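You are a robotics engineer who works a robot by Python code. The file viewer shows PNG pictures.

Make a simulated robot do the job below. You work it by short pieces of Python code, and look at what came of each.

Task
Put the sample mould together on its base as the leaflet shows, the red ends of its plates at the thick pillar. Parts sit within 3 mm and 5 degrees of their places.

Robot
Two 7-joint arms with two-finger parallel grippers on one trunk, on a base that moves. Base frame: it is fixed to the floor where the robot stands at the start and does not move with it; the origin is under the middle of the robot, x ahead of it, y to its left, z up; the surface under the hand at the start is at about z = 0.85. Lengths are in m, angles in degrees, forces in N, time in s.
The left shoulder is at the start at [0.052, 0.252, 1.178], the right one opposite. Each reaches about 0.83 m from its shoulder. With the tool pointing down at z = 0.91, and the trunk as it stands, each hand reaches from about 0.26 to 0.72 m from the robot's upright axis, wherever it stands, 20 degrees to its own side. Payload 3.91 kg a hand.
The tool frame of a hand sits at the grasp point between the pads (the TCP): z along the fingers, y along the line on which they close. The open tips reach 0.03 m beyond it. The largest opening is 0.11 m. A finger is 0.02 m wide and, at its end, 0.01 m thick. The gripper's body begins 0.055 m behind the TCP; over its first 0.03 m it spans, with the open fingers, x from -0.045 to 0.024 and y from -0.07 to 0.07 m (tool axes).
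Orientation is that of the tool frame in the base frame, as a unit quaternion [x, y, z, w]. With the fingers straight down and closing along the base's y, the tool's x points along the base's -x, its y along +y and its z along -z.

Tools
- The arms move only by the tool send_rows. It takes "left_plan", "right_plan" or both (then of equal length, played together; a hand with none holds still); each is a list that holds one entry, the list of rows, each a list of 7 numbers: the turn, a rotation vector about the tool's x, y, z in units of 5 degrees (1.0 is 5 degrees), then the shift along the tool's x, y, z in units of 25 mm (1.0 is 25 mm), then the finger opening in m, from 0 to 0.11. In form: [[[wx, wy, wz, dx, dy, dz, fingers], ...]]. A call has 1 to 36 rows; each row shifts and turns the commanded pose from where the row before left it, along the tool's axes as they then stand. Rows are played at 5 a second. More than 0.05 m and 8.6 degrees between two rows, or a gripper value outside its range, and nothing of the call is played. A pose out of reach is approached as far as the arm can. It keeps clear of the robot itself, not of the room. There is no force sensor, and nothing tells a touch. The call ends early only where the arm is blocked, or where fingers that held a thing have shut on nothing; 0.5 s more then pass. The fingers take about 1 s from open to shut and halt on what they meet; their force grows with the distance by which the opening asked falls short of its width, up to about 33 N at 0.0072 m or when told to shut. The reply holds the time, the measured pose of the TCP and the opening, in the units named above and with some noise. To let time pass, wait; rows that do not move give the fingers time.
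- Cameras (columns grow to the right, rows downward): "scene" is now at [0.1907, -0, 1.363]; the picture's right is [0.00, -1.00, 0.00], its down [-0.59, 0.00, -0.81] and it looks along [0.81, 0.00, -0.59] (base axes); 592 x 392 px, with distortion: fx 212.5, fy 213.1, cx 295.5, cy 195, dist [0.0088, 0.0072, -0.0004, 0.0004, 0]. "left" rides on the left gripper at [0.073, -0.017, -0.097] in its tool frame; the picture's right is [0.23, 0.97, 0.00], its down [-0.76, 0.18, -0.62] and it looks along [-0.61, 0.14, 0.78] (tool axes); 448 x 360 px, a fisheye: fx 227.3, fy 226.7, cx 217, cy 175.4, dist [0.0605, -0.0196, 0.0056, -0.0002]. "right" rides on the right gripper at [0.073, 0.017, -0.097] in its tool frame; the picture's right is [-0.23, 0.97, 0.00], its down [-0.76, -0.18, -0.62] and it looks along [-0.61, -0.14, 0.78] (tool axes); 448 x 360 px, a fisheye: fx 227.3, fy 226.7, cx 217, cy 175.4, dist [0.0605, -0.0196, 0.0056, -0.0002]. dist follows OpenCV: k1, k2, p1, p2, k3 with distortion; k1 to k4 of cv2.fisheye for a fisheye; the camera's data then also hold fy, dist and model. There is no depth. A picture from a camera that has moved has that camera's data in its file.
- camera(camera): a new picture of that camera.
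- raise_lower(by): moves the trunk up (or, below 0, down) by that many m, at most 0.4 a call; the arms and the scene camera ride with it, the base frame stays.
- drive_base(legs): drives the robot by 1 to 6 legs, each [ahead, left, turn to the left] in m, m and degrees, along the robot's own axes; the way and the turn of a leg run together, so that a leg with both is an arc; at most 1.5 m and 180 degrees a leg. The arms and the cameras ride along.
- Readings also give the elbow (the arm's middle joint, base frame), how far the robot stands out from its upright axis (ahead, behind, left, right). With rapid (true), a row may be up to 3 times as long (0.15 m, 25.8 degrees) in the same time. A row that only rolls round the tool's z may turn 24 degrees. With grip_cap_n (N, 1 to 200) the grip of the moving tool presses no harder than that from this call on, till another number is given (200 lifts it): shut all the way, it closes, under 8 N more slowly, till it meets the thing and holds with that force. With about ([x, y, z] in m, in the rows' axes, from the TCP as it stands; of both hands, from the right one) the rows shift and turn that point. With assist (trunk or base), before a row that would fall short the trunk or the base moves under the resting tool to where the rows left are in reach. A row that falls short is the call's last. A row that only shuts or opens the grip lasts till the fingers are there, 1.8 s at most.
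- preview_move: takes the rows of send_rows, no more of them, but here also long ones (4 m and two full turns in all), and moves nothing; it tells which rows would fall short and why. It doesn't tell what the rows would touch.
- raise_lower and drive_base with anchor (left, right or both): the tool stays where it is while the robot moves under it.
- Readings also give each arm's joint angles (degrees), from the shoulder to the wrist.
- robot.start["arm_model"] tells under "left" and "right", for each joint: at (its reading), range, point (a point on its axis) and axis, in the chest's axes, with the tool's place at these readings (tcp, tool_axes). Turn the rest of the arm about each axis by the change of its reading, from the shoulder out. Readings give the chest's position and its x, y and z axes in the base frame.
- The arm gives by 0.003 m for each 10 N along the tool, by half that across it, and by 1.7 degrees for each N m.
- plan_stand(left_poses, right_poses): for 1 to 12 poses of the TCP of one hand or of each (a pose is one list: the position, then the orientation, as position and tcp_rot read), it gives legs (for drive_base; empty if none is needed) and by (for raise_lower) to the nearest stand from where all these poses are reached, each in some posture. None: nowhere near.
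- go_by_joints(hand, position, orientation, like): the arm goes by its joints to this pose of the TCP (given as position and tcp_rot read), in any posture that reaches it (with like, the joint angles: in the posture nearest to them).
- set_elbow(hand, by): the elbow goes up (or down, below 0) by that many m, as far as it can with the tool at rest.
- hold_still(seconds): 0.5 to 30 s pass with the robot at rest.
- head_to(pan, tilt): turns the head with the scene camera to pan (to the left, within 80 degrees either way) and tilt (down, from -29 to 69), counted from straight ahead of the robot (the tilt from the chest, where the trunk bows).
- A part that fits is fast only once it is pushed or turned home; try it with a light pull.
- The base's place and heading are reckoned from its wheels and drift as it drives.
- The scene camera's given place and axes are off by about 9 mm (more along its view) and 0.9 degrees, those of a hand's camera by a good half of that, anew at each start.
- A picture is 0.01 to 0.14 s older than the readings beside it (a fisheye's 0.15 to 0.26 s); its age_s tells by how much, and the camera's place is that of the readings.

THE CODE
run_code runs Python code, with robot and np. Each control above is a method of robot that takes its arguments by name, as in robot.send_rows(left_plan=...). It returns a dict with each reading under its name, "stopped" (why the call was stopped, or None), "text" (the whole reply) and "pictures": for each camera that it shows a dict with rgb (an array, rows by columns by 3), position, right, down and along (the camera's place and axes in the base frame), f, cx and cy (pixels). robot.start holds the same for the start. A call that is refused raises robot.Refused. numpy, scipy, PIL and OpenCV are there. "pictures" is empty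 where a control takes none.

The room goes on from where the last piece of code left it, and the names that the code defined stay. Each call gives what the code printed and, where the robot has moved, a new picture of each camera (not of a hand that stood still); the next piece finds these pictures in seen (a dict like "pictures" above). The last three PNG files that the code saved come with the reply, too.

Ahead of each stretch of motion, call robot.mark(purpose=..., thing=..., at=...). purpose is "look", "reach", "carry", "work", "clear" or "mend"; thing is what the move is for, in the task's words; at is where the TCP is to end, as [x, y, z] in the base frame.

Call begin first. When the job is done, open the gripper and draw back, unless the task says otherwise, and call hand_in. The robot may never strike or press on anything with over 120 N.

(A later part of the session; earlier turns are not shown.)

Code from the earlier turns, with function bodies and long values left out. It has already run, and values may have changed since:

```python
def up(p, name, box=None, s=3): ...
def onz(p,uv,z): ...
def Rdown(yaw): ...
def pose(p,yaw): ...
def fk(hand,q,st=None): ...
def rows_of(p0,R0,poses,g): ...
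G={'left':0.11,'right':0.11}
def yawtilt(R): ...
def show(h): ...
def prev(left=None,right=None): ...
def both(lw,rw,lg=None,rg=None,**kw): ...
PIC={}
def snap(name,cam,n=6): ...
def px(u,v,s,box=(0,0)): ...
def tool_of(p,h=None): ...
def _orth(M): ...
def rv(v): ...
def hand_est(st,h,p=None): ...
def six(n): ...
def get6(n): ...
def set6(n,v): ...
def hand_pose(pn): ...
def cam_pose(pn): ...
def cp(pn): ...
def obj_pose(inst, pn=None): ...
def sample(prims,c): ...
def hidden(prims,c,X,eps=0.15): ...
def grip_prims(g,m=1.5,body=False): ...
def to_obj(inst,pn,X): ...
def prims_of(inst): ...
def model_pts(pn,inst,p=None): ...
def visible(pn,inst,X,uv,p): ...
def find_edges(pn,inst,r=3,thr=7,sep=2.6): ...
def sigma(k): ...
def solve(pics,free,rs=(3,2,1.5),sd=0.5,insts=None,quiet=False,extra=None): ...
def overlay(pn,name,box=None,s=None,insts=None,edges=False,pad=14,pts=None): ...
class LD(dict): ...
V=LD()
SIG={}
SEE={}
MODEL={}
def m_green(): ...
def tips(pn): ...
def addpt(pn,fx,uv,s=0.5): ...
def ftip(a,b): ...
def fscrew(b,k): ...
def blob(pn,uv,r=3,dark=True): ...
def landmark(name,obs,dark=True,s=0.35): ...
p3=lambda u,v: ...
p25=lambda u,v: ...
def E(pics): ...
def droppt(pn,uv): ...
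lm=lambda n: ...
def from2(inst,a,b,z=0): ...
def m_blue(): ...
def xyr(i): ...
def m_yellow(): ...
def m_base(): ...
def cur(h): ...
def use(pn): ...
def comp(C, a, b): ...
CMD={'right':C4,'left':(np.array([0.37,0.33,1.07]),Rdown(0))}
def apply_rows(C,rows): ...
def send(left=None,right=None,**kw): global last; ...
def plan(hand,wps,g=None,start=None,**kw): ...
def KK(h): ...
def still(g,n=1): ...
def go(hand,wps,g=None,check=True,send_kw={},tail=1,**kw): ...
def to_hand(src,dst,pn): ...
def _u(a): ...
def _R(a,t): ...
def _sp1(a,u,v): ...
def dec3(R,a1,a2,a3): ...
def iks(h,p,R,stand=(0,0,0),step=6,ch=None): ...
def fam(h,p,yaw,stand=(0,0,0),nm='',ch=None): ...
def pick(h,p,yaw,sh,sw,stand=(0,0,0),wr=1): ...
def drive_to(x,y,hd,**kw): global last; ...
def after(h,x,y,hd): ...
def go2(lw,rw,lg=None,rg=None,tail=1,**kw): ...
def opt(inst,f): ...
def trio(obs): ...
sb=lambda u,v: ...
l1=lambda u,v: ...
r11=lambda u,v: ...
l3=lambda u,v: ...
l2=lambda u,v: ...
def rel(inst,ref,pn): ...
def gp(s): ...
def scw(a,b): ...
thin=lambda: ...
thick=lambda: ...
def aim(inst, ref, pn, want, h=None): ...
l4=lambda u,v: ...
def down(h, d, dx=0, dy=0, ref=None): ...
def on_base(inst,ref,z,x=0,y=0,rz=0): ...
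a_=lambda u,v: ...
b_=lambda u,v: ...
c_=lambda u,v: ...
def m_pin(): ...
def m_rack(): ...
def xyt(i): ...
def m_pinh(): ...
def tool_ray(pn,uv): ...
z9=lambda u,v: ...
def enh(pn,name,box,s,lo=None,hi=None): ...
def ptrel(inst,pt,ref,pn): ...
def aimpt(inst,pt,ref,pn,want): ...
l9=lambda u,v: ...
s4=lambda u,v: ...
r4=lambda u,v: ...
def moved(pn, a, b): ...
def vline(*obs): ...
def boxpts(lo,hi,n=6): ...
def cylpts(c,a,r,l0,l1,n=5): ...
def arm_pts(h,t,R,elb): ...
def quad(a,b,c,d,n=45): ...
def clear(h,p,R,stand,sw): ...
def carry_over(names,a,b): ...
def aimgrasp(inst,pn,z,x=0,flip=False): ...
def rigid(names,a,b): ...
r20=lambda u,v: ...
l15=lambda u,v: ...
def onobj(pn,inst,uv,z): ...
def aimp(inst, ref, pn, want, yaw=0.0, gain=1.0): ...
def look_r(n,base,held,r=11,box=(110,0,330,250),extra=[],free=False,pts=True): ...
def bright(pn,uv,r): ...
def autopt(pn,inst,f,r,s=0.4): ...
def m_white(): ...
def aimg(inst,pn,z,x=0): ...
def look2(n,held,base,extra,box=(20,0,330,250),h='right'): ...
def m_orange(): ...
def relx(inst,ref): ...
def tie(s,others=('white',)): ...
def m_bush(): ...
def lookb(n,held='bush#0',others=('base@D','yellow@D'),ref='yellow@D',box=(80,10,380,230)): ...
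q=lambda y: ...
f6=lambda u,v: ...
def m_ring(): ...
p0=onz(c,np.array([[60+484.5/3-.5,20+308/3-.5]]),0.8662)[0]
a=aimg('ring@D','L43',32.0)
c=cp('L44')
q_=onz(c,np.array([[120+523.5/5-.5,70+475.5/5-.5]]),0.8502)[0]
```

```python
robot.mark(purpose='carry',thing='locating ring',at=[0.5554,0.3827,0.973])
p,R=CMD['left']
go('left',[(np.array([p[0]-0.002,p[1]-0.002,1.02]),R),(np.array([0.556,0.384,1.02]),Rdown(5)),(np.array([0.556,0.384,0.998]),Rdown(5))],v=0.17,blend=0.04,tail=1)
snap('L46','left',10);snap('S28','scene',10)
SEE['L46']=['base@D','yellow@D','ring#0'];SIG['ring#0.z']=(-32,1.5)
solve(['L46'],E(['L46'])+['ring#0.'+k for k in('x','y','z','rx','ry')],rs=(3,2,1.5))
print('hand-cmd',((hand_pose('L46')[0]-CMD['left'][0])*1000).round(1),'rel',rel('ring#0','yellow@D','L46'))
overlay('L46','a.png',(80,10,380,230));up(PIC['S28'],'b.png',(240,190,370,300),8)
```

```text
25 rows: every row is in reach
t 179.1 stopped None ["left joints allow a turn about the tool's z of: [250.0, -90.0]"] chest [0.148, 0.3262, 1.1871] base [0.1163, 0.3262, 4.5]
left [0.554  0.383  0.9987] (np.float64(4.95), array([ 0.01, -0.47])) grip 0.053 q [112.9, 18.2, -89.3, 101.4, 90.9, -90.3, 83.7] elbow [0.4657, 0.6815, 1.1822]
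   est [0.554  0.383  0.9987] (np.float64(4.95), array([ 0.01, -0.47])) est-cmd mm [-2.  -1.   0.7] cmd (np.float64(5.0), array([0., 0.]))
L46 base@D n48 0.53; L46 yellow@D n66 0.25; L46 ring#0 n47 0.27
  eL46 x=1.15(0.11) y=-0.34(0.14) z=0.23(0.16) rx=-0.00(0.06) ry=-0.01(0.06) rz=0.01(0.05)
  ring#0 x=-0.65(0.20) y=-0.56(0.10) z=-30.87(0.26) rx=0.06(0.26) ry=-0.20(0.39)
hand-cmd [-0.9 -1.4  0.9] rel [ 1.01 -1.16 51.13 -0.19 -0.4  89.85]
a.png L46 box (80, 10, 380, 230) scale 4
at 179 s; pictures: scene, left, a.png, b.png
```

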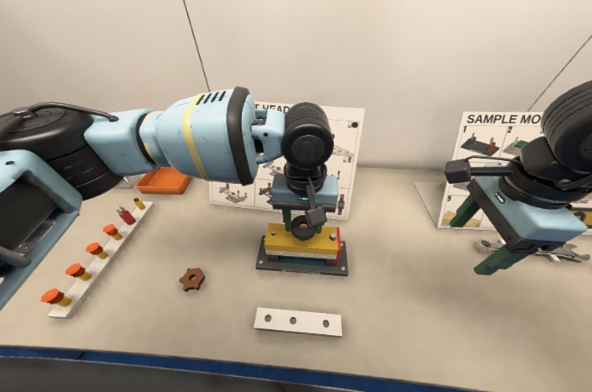

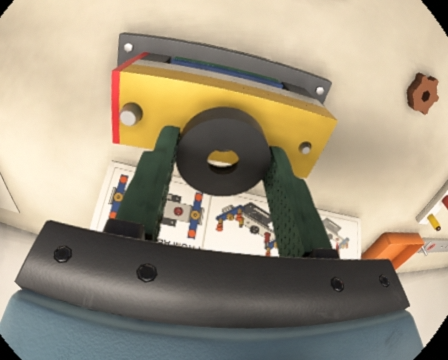

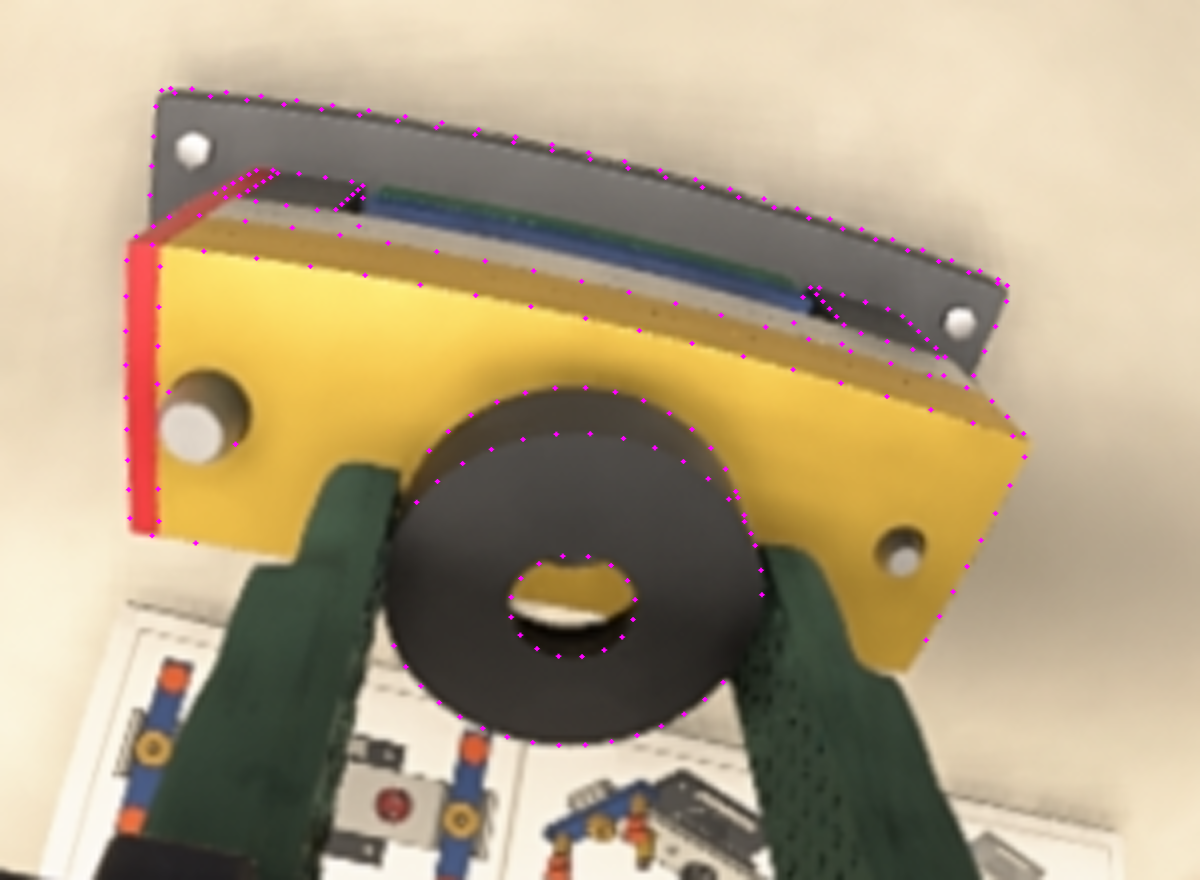

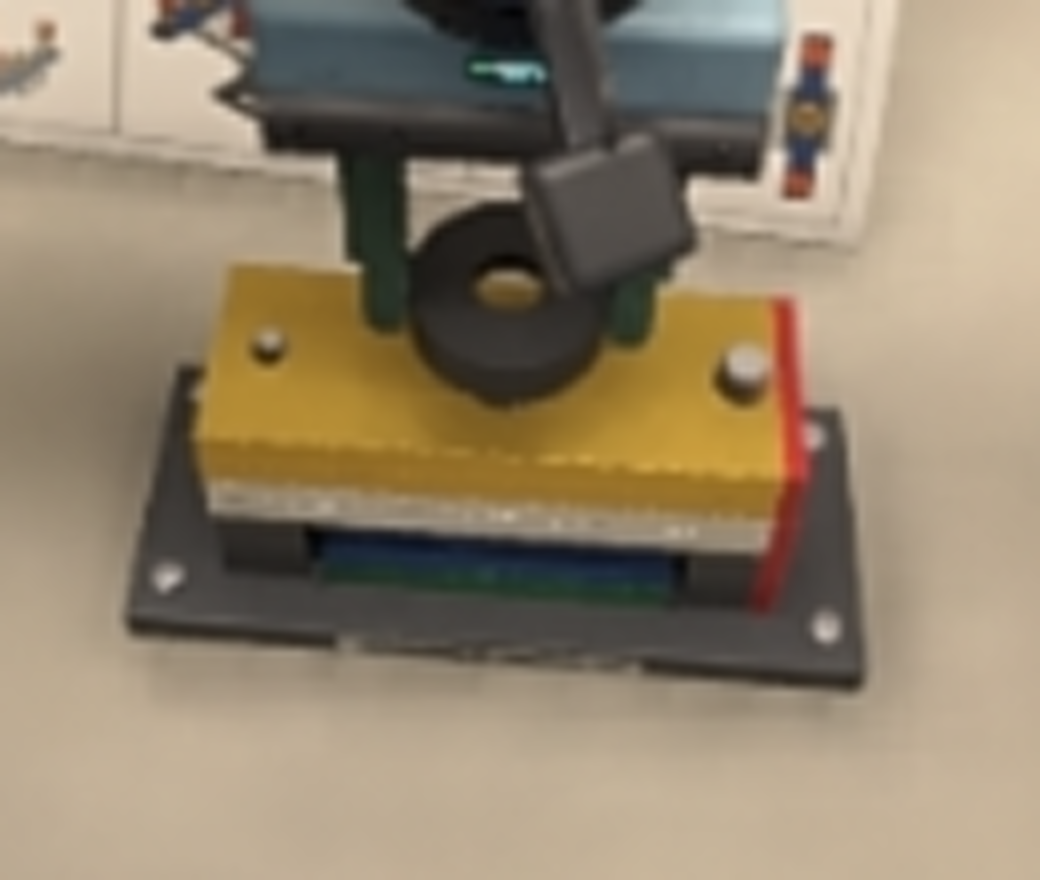

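```python
go('left',[aimp('ring#0','yellow@D','L46',[0.35,-0.55,39.0],gain=0)],v=0.02,tail=2)
lookb('L47','ring#0')
```

```text
8 rows: every row is in reach
t 180.8 stopped None ["left joints allow a turn about the tool's z of: [250.0, -90.0]"] chest [0.148, 0.3263, 1.1871] base [0.1163, 0.3262, 4.5]
left [0.5559 0.3828 0.9856] (np.float64(4.95), array([ 0.04, -0.45])) grip 0.053 q [111.7, 18.2, -90.1, 101.1, 89.5, -89.4, 83.4] elbow [0.4638, 0.6815, 1.1768]
   est [0.5559 0.3828 0.9856] (np.float64(4.95), array([ 0.04, -0.45])) est-cmd mm [-0.6 -1.9 -0.2] cmd (np.float64(5.0), array([0., 0.]))
L47 base@D n50 0.54; L47 yellow@D n67 0.24; L47 ring#0 n50 0.22
  eL47 x=0.01(0.09) y=0.15(0.13) z=-0.65(0.15) rx=0.02(0.06) ry=-0.01(0.06) rz=-0.00(0.05)
  ring#0 x=-0.68(0.20) y=-0.57(0.10) z=-30.78(0.26) rx=-0.01(0.26) ry=-0.14(0.36)
hand-cmd [-0.5 -1.9 -0.9] rel [ 0.87 -0.18 37.32 -0.29 -0.47 89.83]
a.png L47 box (80, 10, 380, 230) scale 4
at 181 s; pictures: scene, left, a.png
```

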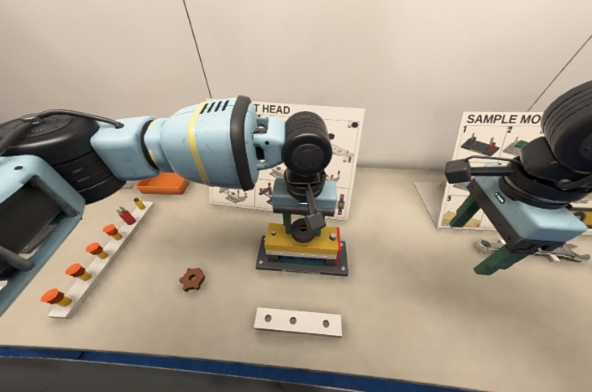

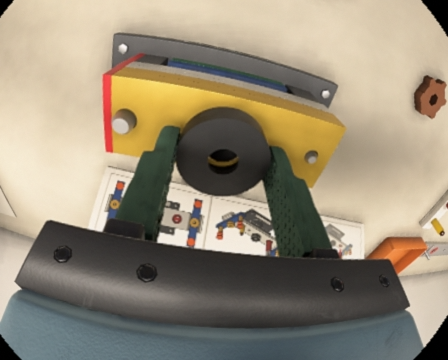

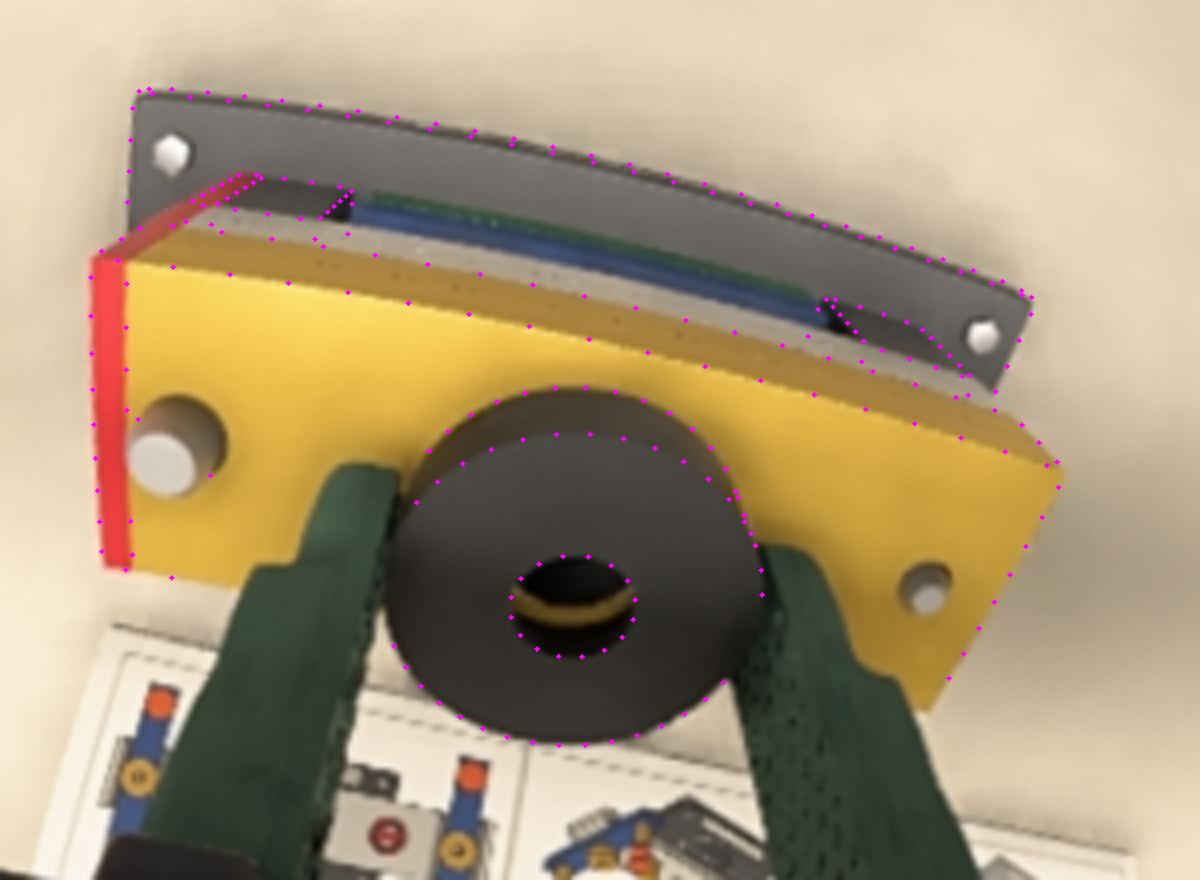

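```python
go('left',[down('left',7.5,-0.4,-0.4,'yellow@D')],v=0.015,tail=1)
lookb('L48','ring#0')
```

```text
7 rows: every row is in reach
t 182.3 stopped None ["left joints allow a turn about the tool's z of: [250.0, -90.0]"] chest [0.148, 0.3263, 1.1871] base [0.1163, 0.3262, 4.5]
left [0.556  0.3839 0.9799] (np.float64(5.0), array([ 0.06, -0.46])) grip 0.053 q [111.1, 18.4, -90.4, 101.3, 88.8, -89.0, 83.5] elbow [0.4663, 0.6799, 1.1728]
   est [0.556  0.3839 0.9799] (np.float64(5.0), array([ 0.06, -0.46])) est-cmd mm [-0.1 -1.1  1.6] cmd (np.float64(5.0), array([0., 0.]))
L48 base@D n55 0.50; L48 yellow@D n66 0.20; L48 ring#0 n46 0.24
  eL48 x=-0.59(0.09) y=0.38(0.12) z=-1.85(0.14) rx=0.03(0.06) ry=0.01(0.06) rz=0.01(0.04)
  ring#0 x=-0.62(0.19) y=-0.54(0.10) z=-30.82(0.26) rx=-0.01(0.26) ry=-0.42(0.40)
hand-cmd [-0.7 -1.2 -0.4] rel [-0.21 -0.72 30.3  -0.09 -0.64 89.88]
a.png L48 box (80, 10, 380, 230) scale 4
at 182 s; pictures: scene, left, a.png
```

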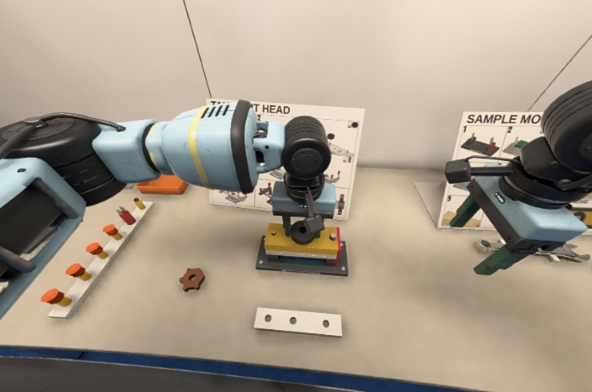

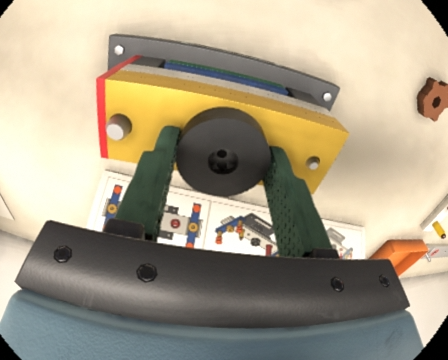

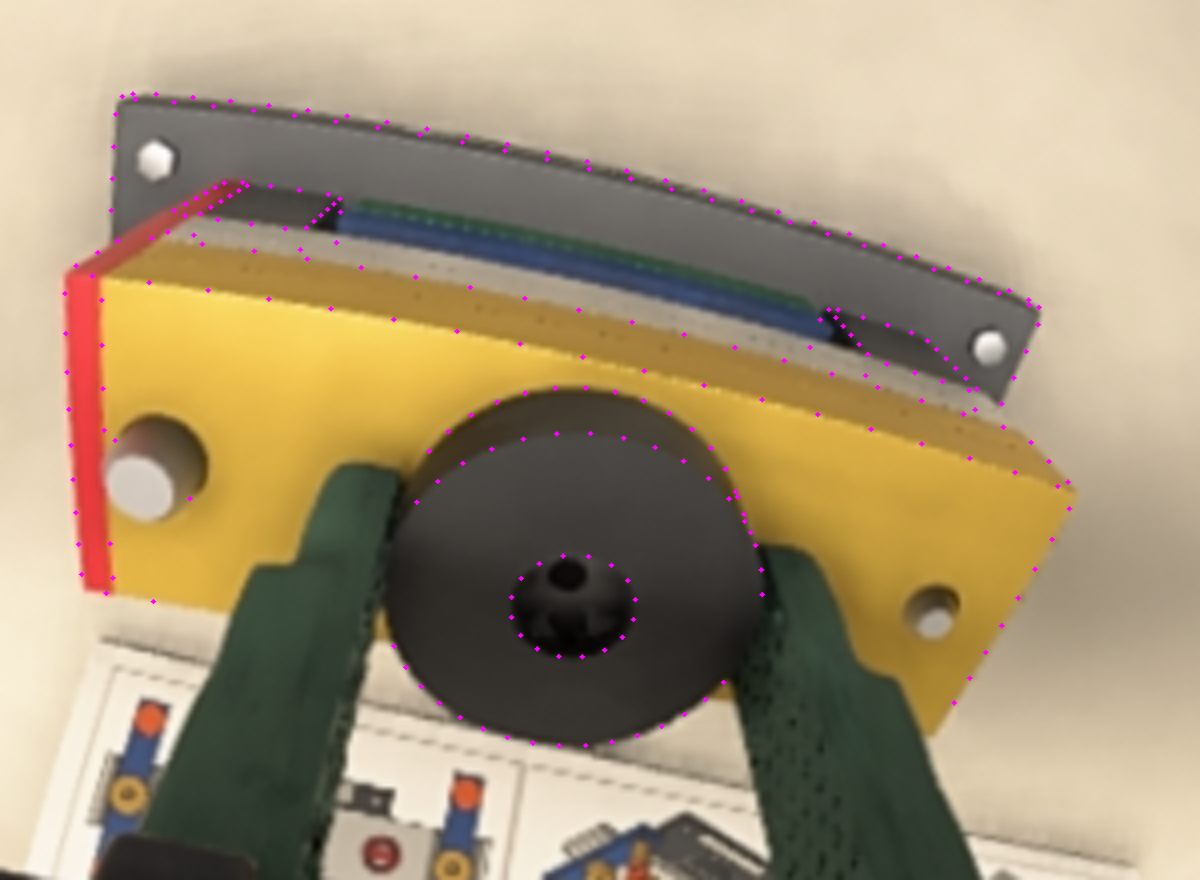

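```python
go('left',[down('left',8.3,0.2,0.1,'yellow@D')],v=0.015,tail=1)
lookb('L49','ring#0')
```

```text
7 rows: every row is in reach
t 183.8 stopped None ["left joints allow a turn about the tool's z of: [250.0, -90.0]"] chest [0.1472, 0.3263, 1.1878] base [0.1162, 0.3262, 4.5]
left [0.5558 0.3838 0.9748] (np.float64(5.0), array([ 0.13, -0.33])) grip 0.053 q [111.3, 18.2, -91.7, 101.1, 88.8, -87.9, 83.4] elbow [0.4634, 0.6785, 1.1766]
   est [0.5558 0.3838 0.9748] (np.float64(5.0), array([ 0.13, -0.33])) est-cmd mm [-0.4 -1.1  4.7] cmd (np.float64(5.0), array([0., 0.]))
L49 base@D n54 0.51; L49 yellow@D n67 0.26; L49 ring#0 n49 0.19
  eL49 x=-0.44(0.08) y=0.09(0.12) z=-1.24(0.13) rx=0.03(0.06) ry=0.04(0.06) rz=-0.02(0.04)
  ring#0 x=-0.57(0.20) y=-0.52(0.10) z=-30.96(0.26) rx=0.04(0.26) ry=-0.09(0.35)
hand-cmd [-0.8 -1.1  3.3] rel [-0.23 -0.52 25.55 -0.11 -0.3  89.83]
a.png L49 box (80, 10, 380, 230) scale 4
at 184 s; pictures: scene, left, a.png
```

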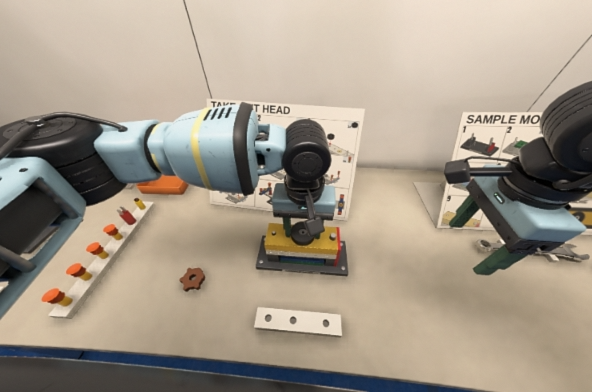

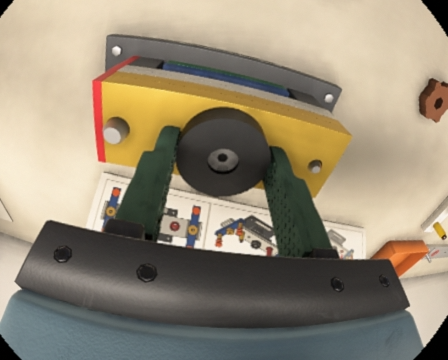

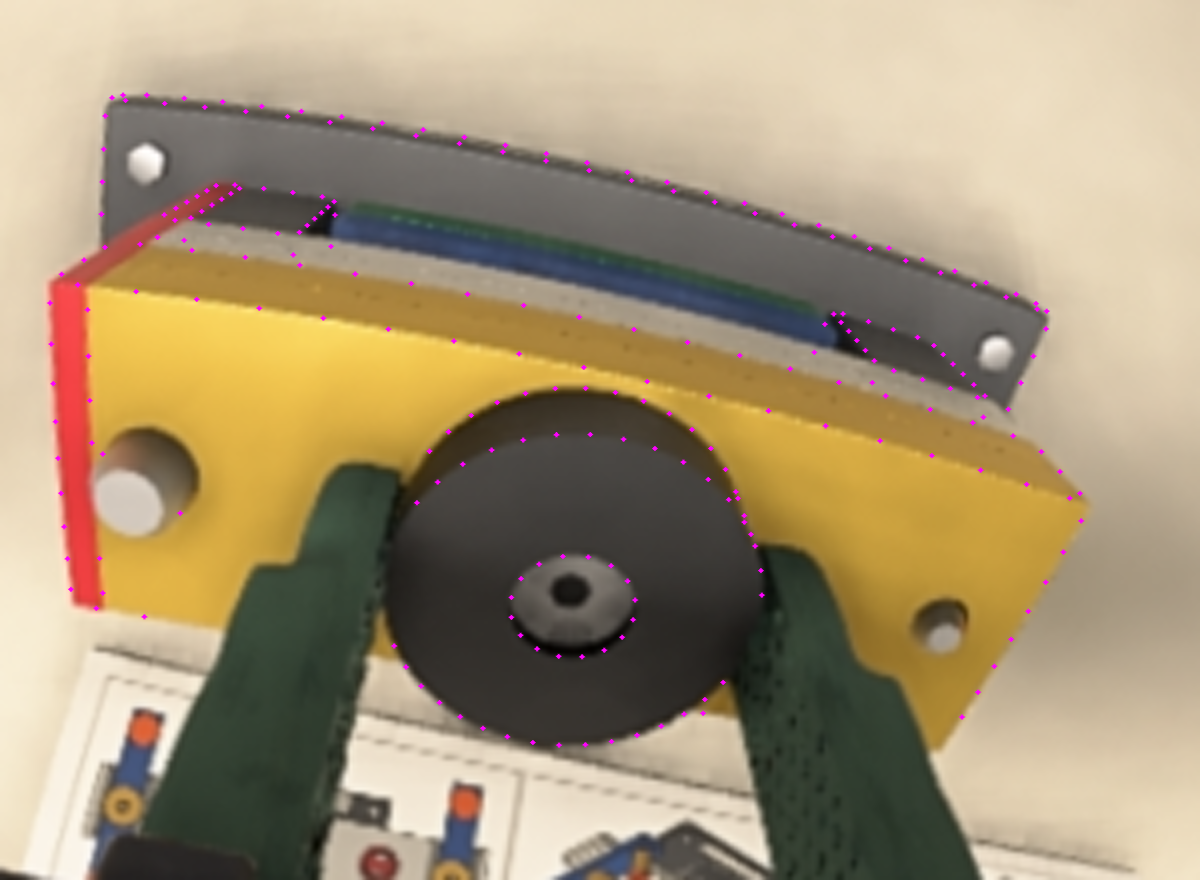

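```python
print(list(PIC))
snap('R45','right',12)
im=PIC['R45']['rgb'][110:290,325:448]
up(np.rot90(im,1).copy(),'a.png',None,6)
# rectify the leaflet from the first scene pictures
up(PIC['S1'] if 'S1' in PIC else robot.start['pictures']['scene'],'b.png',None,2)
```

```text
['S0', 'L0', 'R0', 'S1', 'L1', 'R1', 'S2', 'S3', 'R2', 'S4', 'R3', 'R4', 'S5', 'R5', 'R5b', 'R6', 'R7', 'R8', 'R9', 'S7', 'R10', 'L2', 'S8', 'R11', 'L3', 'S9', 'R12', 'L4', 'R13', 'R14', 'L5', 'S10', 'L6', 'S11', 'R15', 'L7', 'L8', 'S12', 'L9', 'L10', 'L11', 'L12', 'L13', 'L14', 'L15', 'S13', 'R16', 'L16', 'S14', 'R17', 'S15', 'R18', 'R19', 'R20', 'R21', 'L17', 'S16', 'R22', 'R23', 'R24', 'R25', 'R26', 'L18', 'S17', 'R27', 'R28', 'R29', 'S18', 'R30', 'R31', 'R32', 'S19', 'L19', 'R33', 'R34', 'L20', 'S20', 'R35', 'L21', 'R36', 'L22', 'R37', 'L23', 'R38', 'L24', 'R39', 'L25', 'S21', 'L26', 'L27', 'L28', 'L29', 'L30', 'S22', 'R40', 'L31', 'R41', 'R42', 'L32', 'S23', 'L33', 'R43', 'L34', 'L35', 'L36', 'L37', 'L38', 'S24', 'R44', 'L39', 'L40', 'L41', 'S25', 'L42', 'S26', 'L43', 'S27', 'L44', 'L45', 'L46', 'S28', 'L47', 'L48', 'L49']
at 184 s; pictures: a.png, b.png
```

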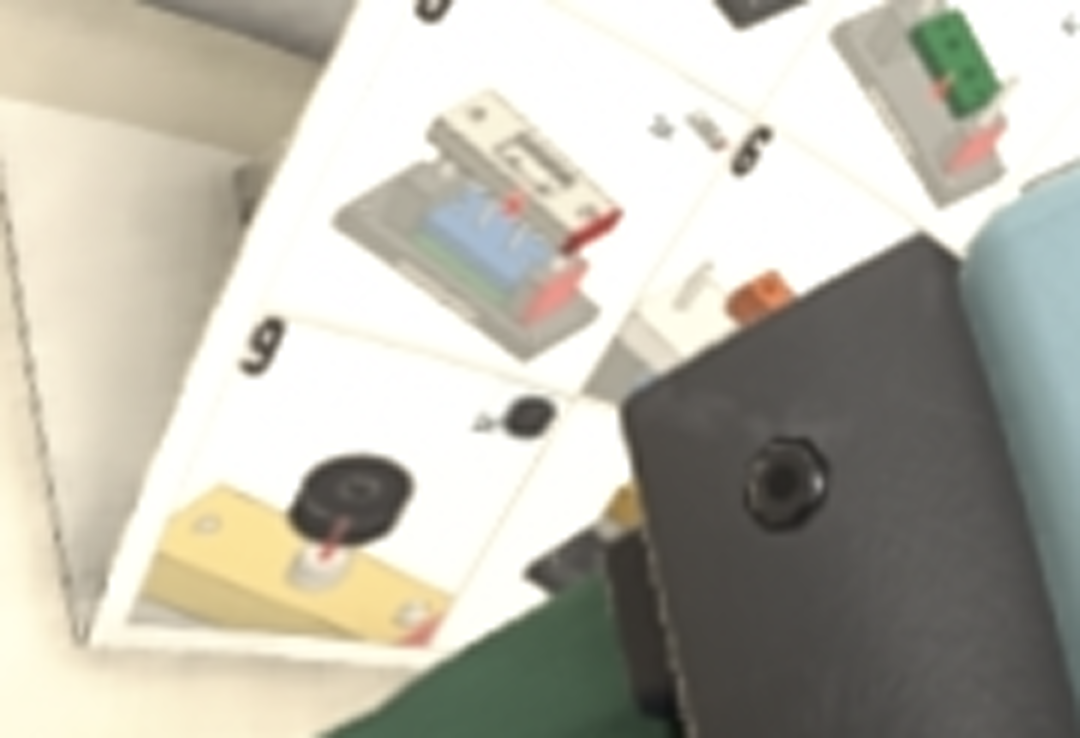

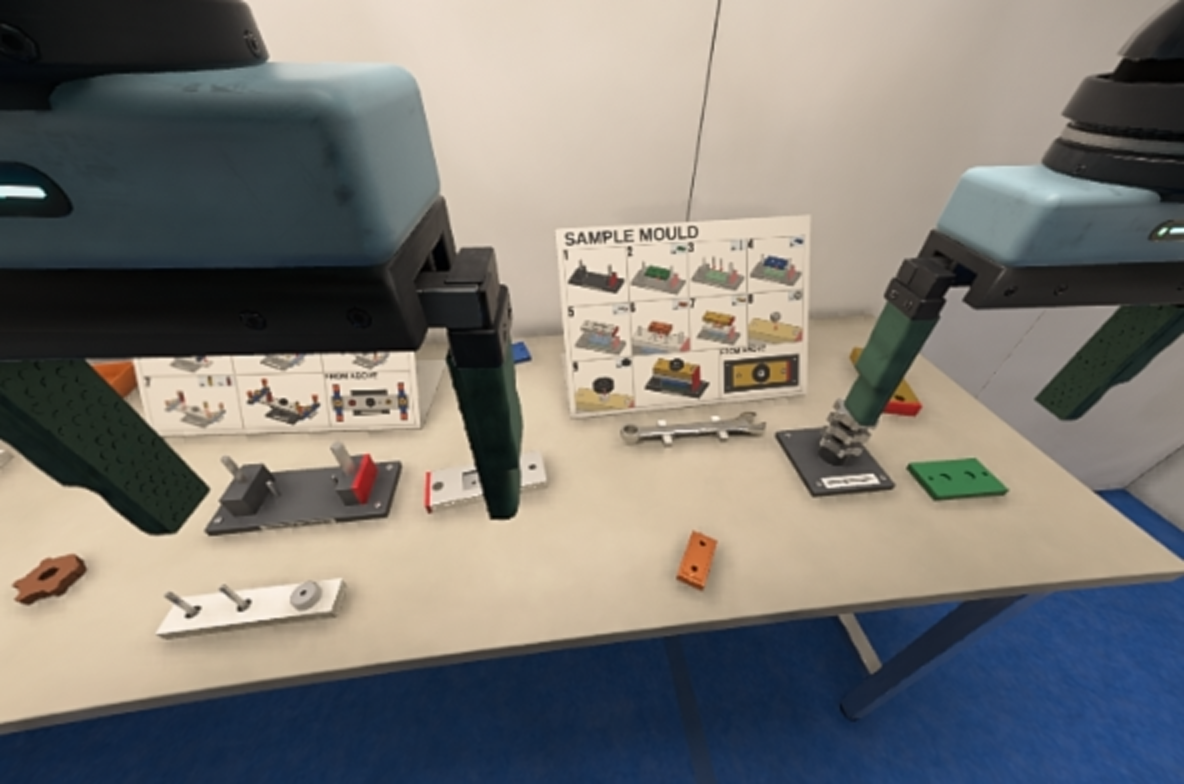

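```python
p,R=CMD['left'];tgt=np.array([0.49,0.60,1.06])
robot.mark(purpose='clear',thing='locating ring',at=list(map(float,tgt)))
G['left']=0.070
rows=still(0.070)+plan('left',[(p+[0,0,0.085],R),(tgt,R)],v=0.16,blend=0.035)
if prev(left=rows)=='every row is in reach': send(left=rows)
snap('S29','scene',16);snap('L50','left',12)
on_base('ring@D2','yellow@D',V['yellow@D.z']+V['y.H']+0.8)
SEE['S29']=['base@D','yellow@D','white@D','rack@D','ring@D2'];SEE['L50']=['base@D','yellow@D','white@D','rack@D','ring@D2']
solve(['S29','L50'],E(['S29','L50'])+['ring@D2.'+k for k in('x','y','z','rx','ry')]+['yellow@D.'+k for k in('x','y','z','rx','ry','rz')],rs=(3,2,1.5))
print('ring',rel('ring@D2','base@D','S29'),'yellow',rel('yellow@D','base@D','S29'))
up(PIC['S29'],'a.png',(240,200,370,300),8);overlay('L50','b.png',(0,20,180,220),s=5);up(PIC['S29'],'c.png',None,2)
```

```text
14 rows: every row is in reach
t 187.3 stopped None ["left joints allow a turn about the tool's z of: [240.0, -100.0]"] chest [0.1481, 0.3258, 1.1881] base [0.1163, 0.3262, 4.5]
left [0.4901 0.5986 1.0598] (np.float64(5.02), array([ 0.13, -0.32])) grip 0.0703 q [117.4, 57.6, -82.9, 124.8, 99.0, -97.5, 68.5] elbow [0.3255, 0.8571, 1.2035]
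   est [0.4901 0.5986 1.0598] (np.float64(5.02), array([ 0.13, -0.32])) est-cmd mm [ 0.1 -1.4 -0.2] cmd (np.float64(5.0), array([0., 0.]))
S29 base@D n42 0.23; S29 yellow@D n43 0.18; S29 white@D n25 0.29; S29 rack@D n62 0.22; S29 ring@D2 n45 0.32; L50 base@D n48 0.46; L50 yellow@D n35 0.25; L50 white@D n31 0.25; L50 ring@D2 n58 0.24
  eS29 x=-0.42(0.42) y=0.31(0.43) z=0.14(0.42) rx=0.04(0.05) ry=0.06(0.05) rz=-0.00(0.05)
  eL50 x=-0.38(0.32) y=0.77(0.27) z=-0.17(0.44) rx=0.05(0.06) ry=-0.00(0.06) rz=-0.03(0.06)
  ring@D2 x=555.83(0.38) y=383.46(0.35) z=91.35(0.47) rx=0.32(0.58) ry=-0.57(0.55)
  yellow@D x=555.86(0.95) y=382.94(0.34) z=66.58(1.28) rx=0.35(0.61) ry=0.42(0.61) rz=-84.82(0.39)
ring [-0.68  0.49 91.35  0.32 -0.57 -0.05] yellow [-0.16  0.47 66.58  0.35  0.42  0.11]
b.png L50 box (0, 20, 180, 220) scale 5
at 187 s; pictures: scene, left, a.png, b.png, c.png
```

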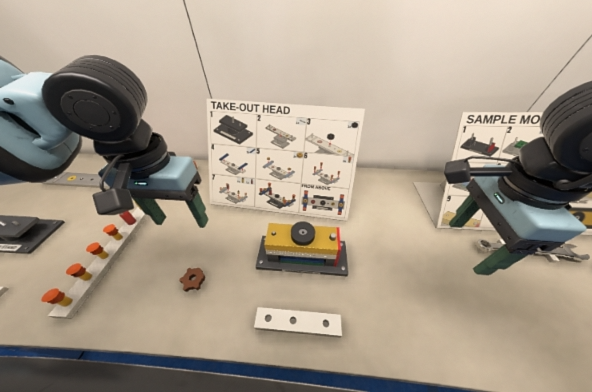

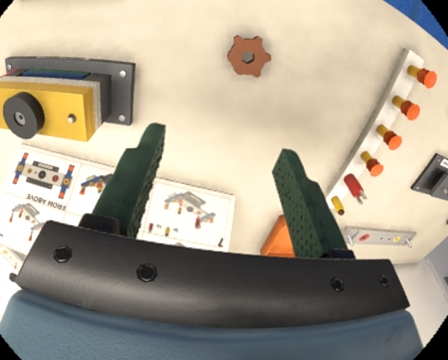

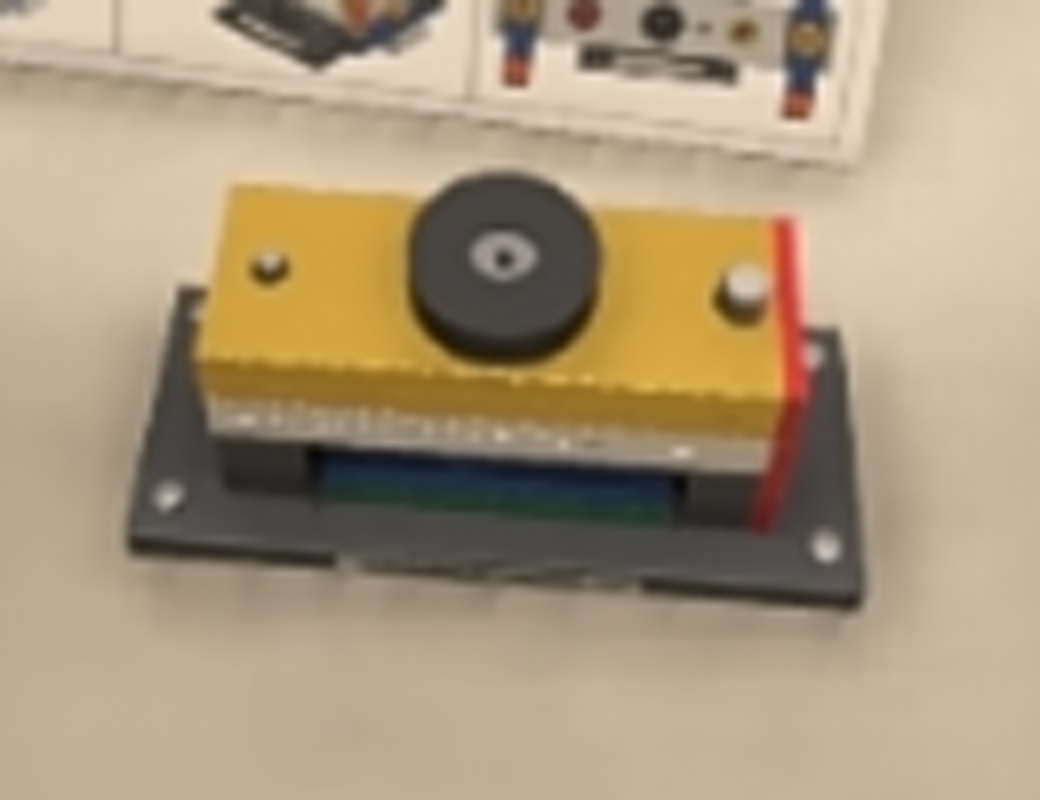

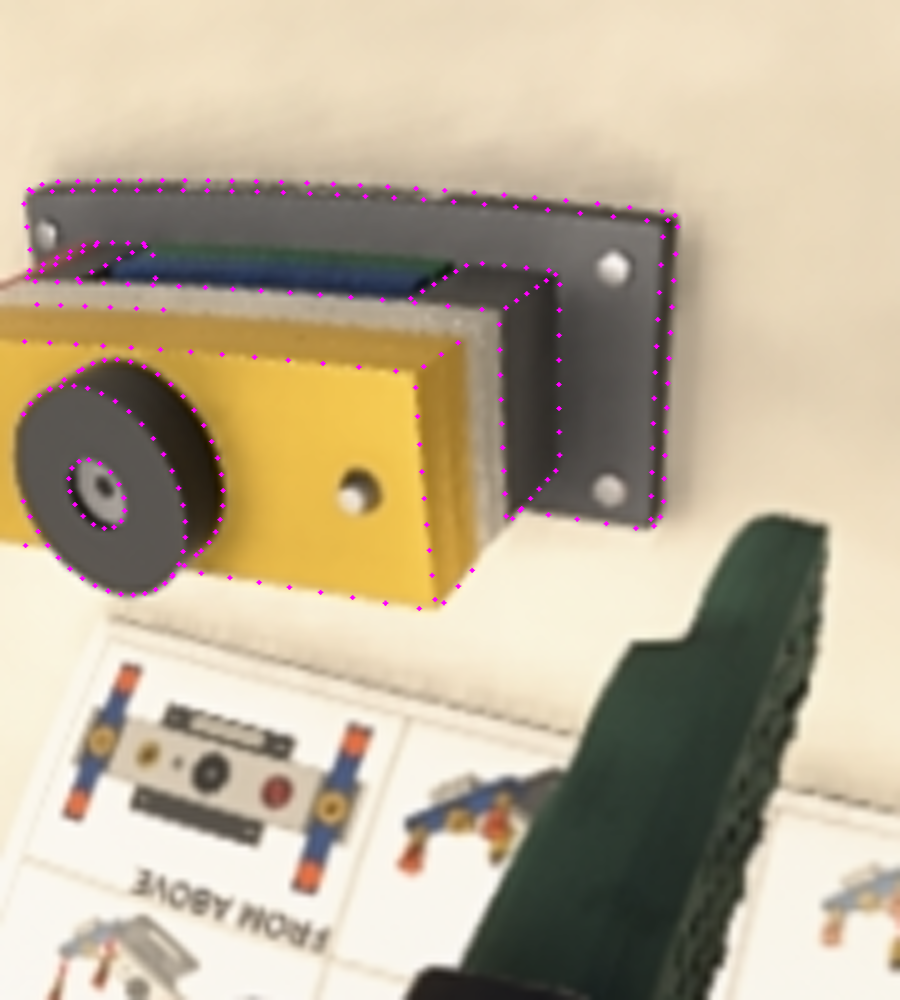

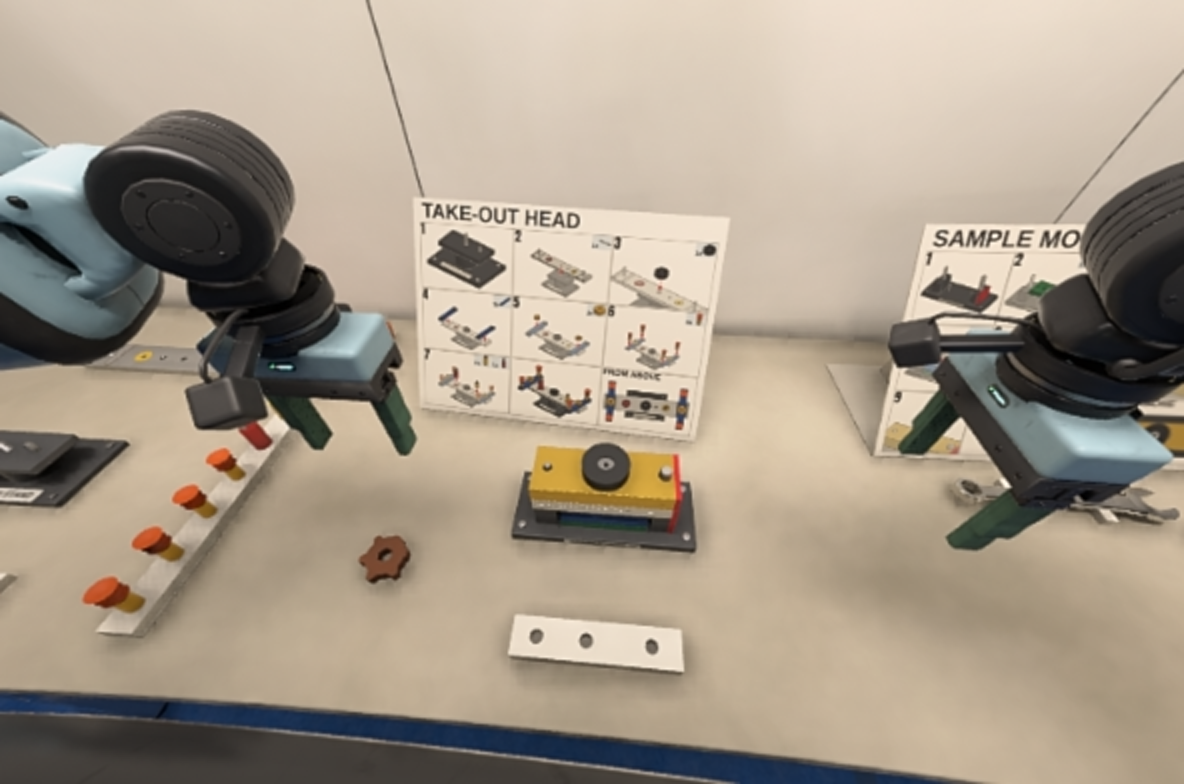

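Request:
hand_in()

```text
Handed in.
```

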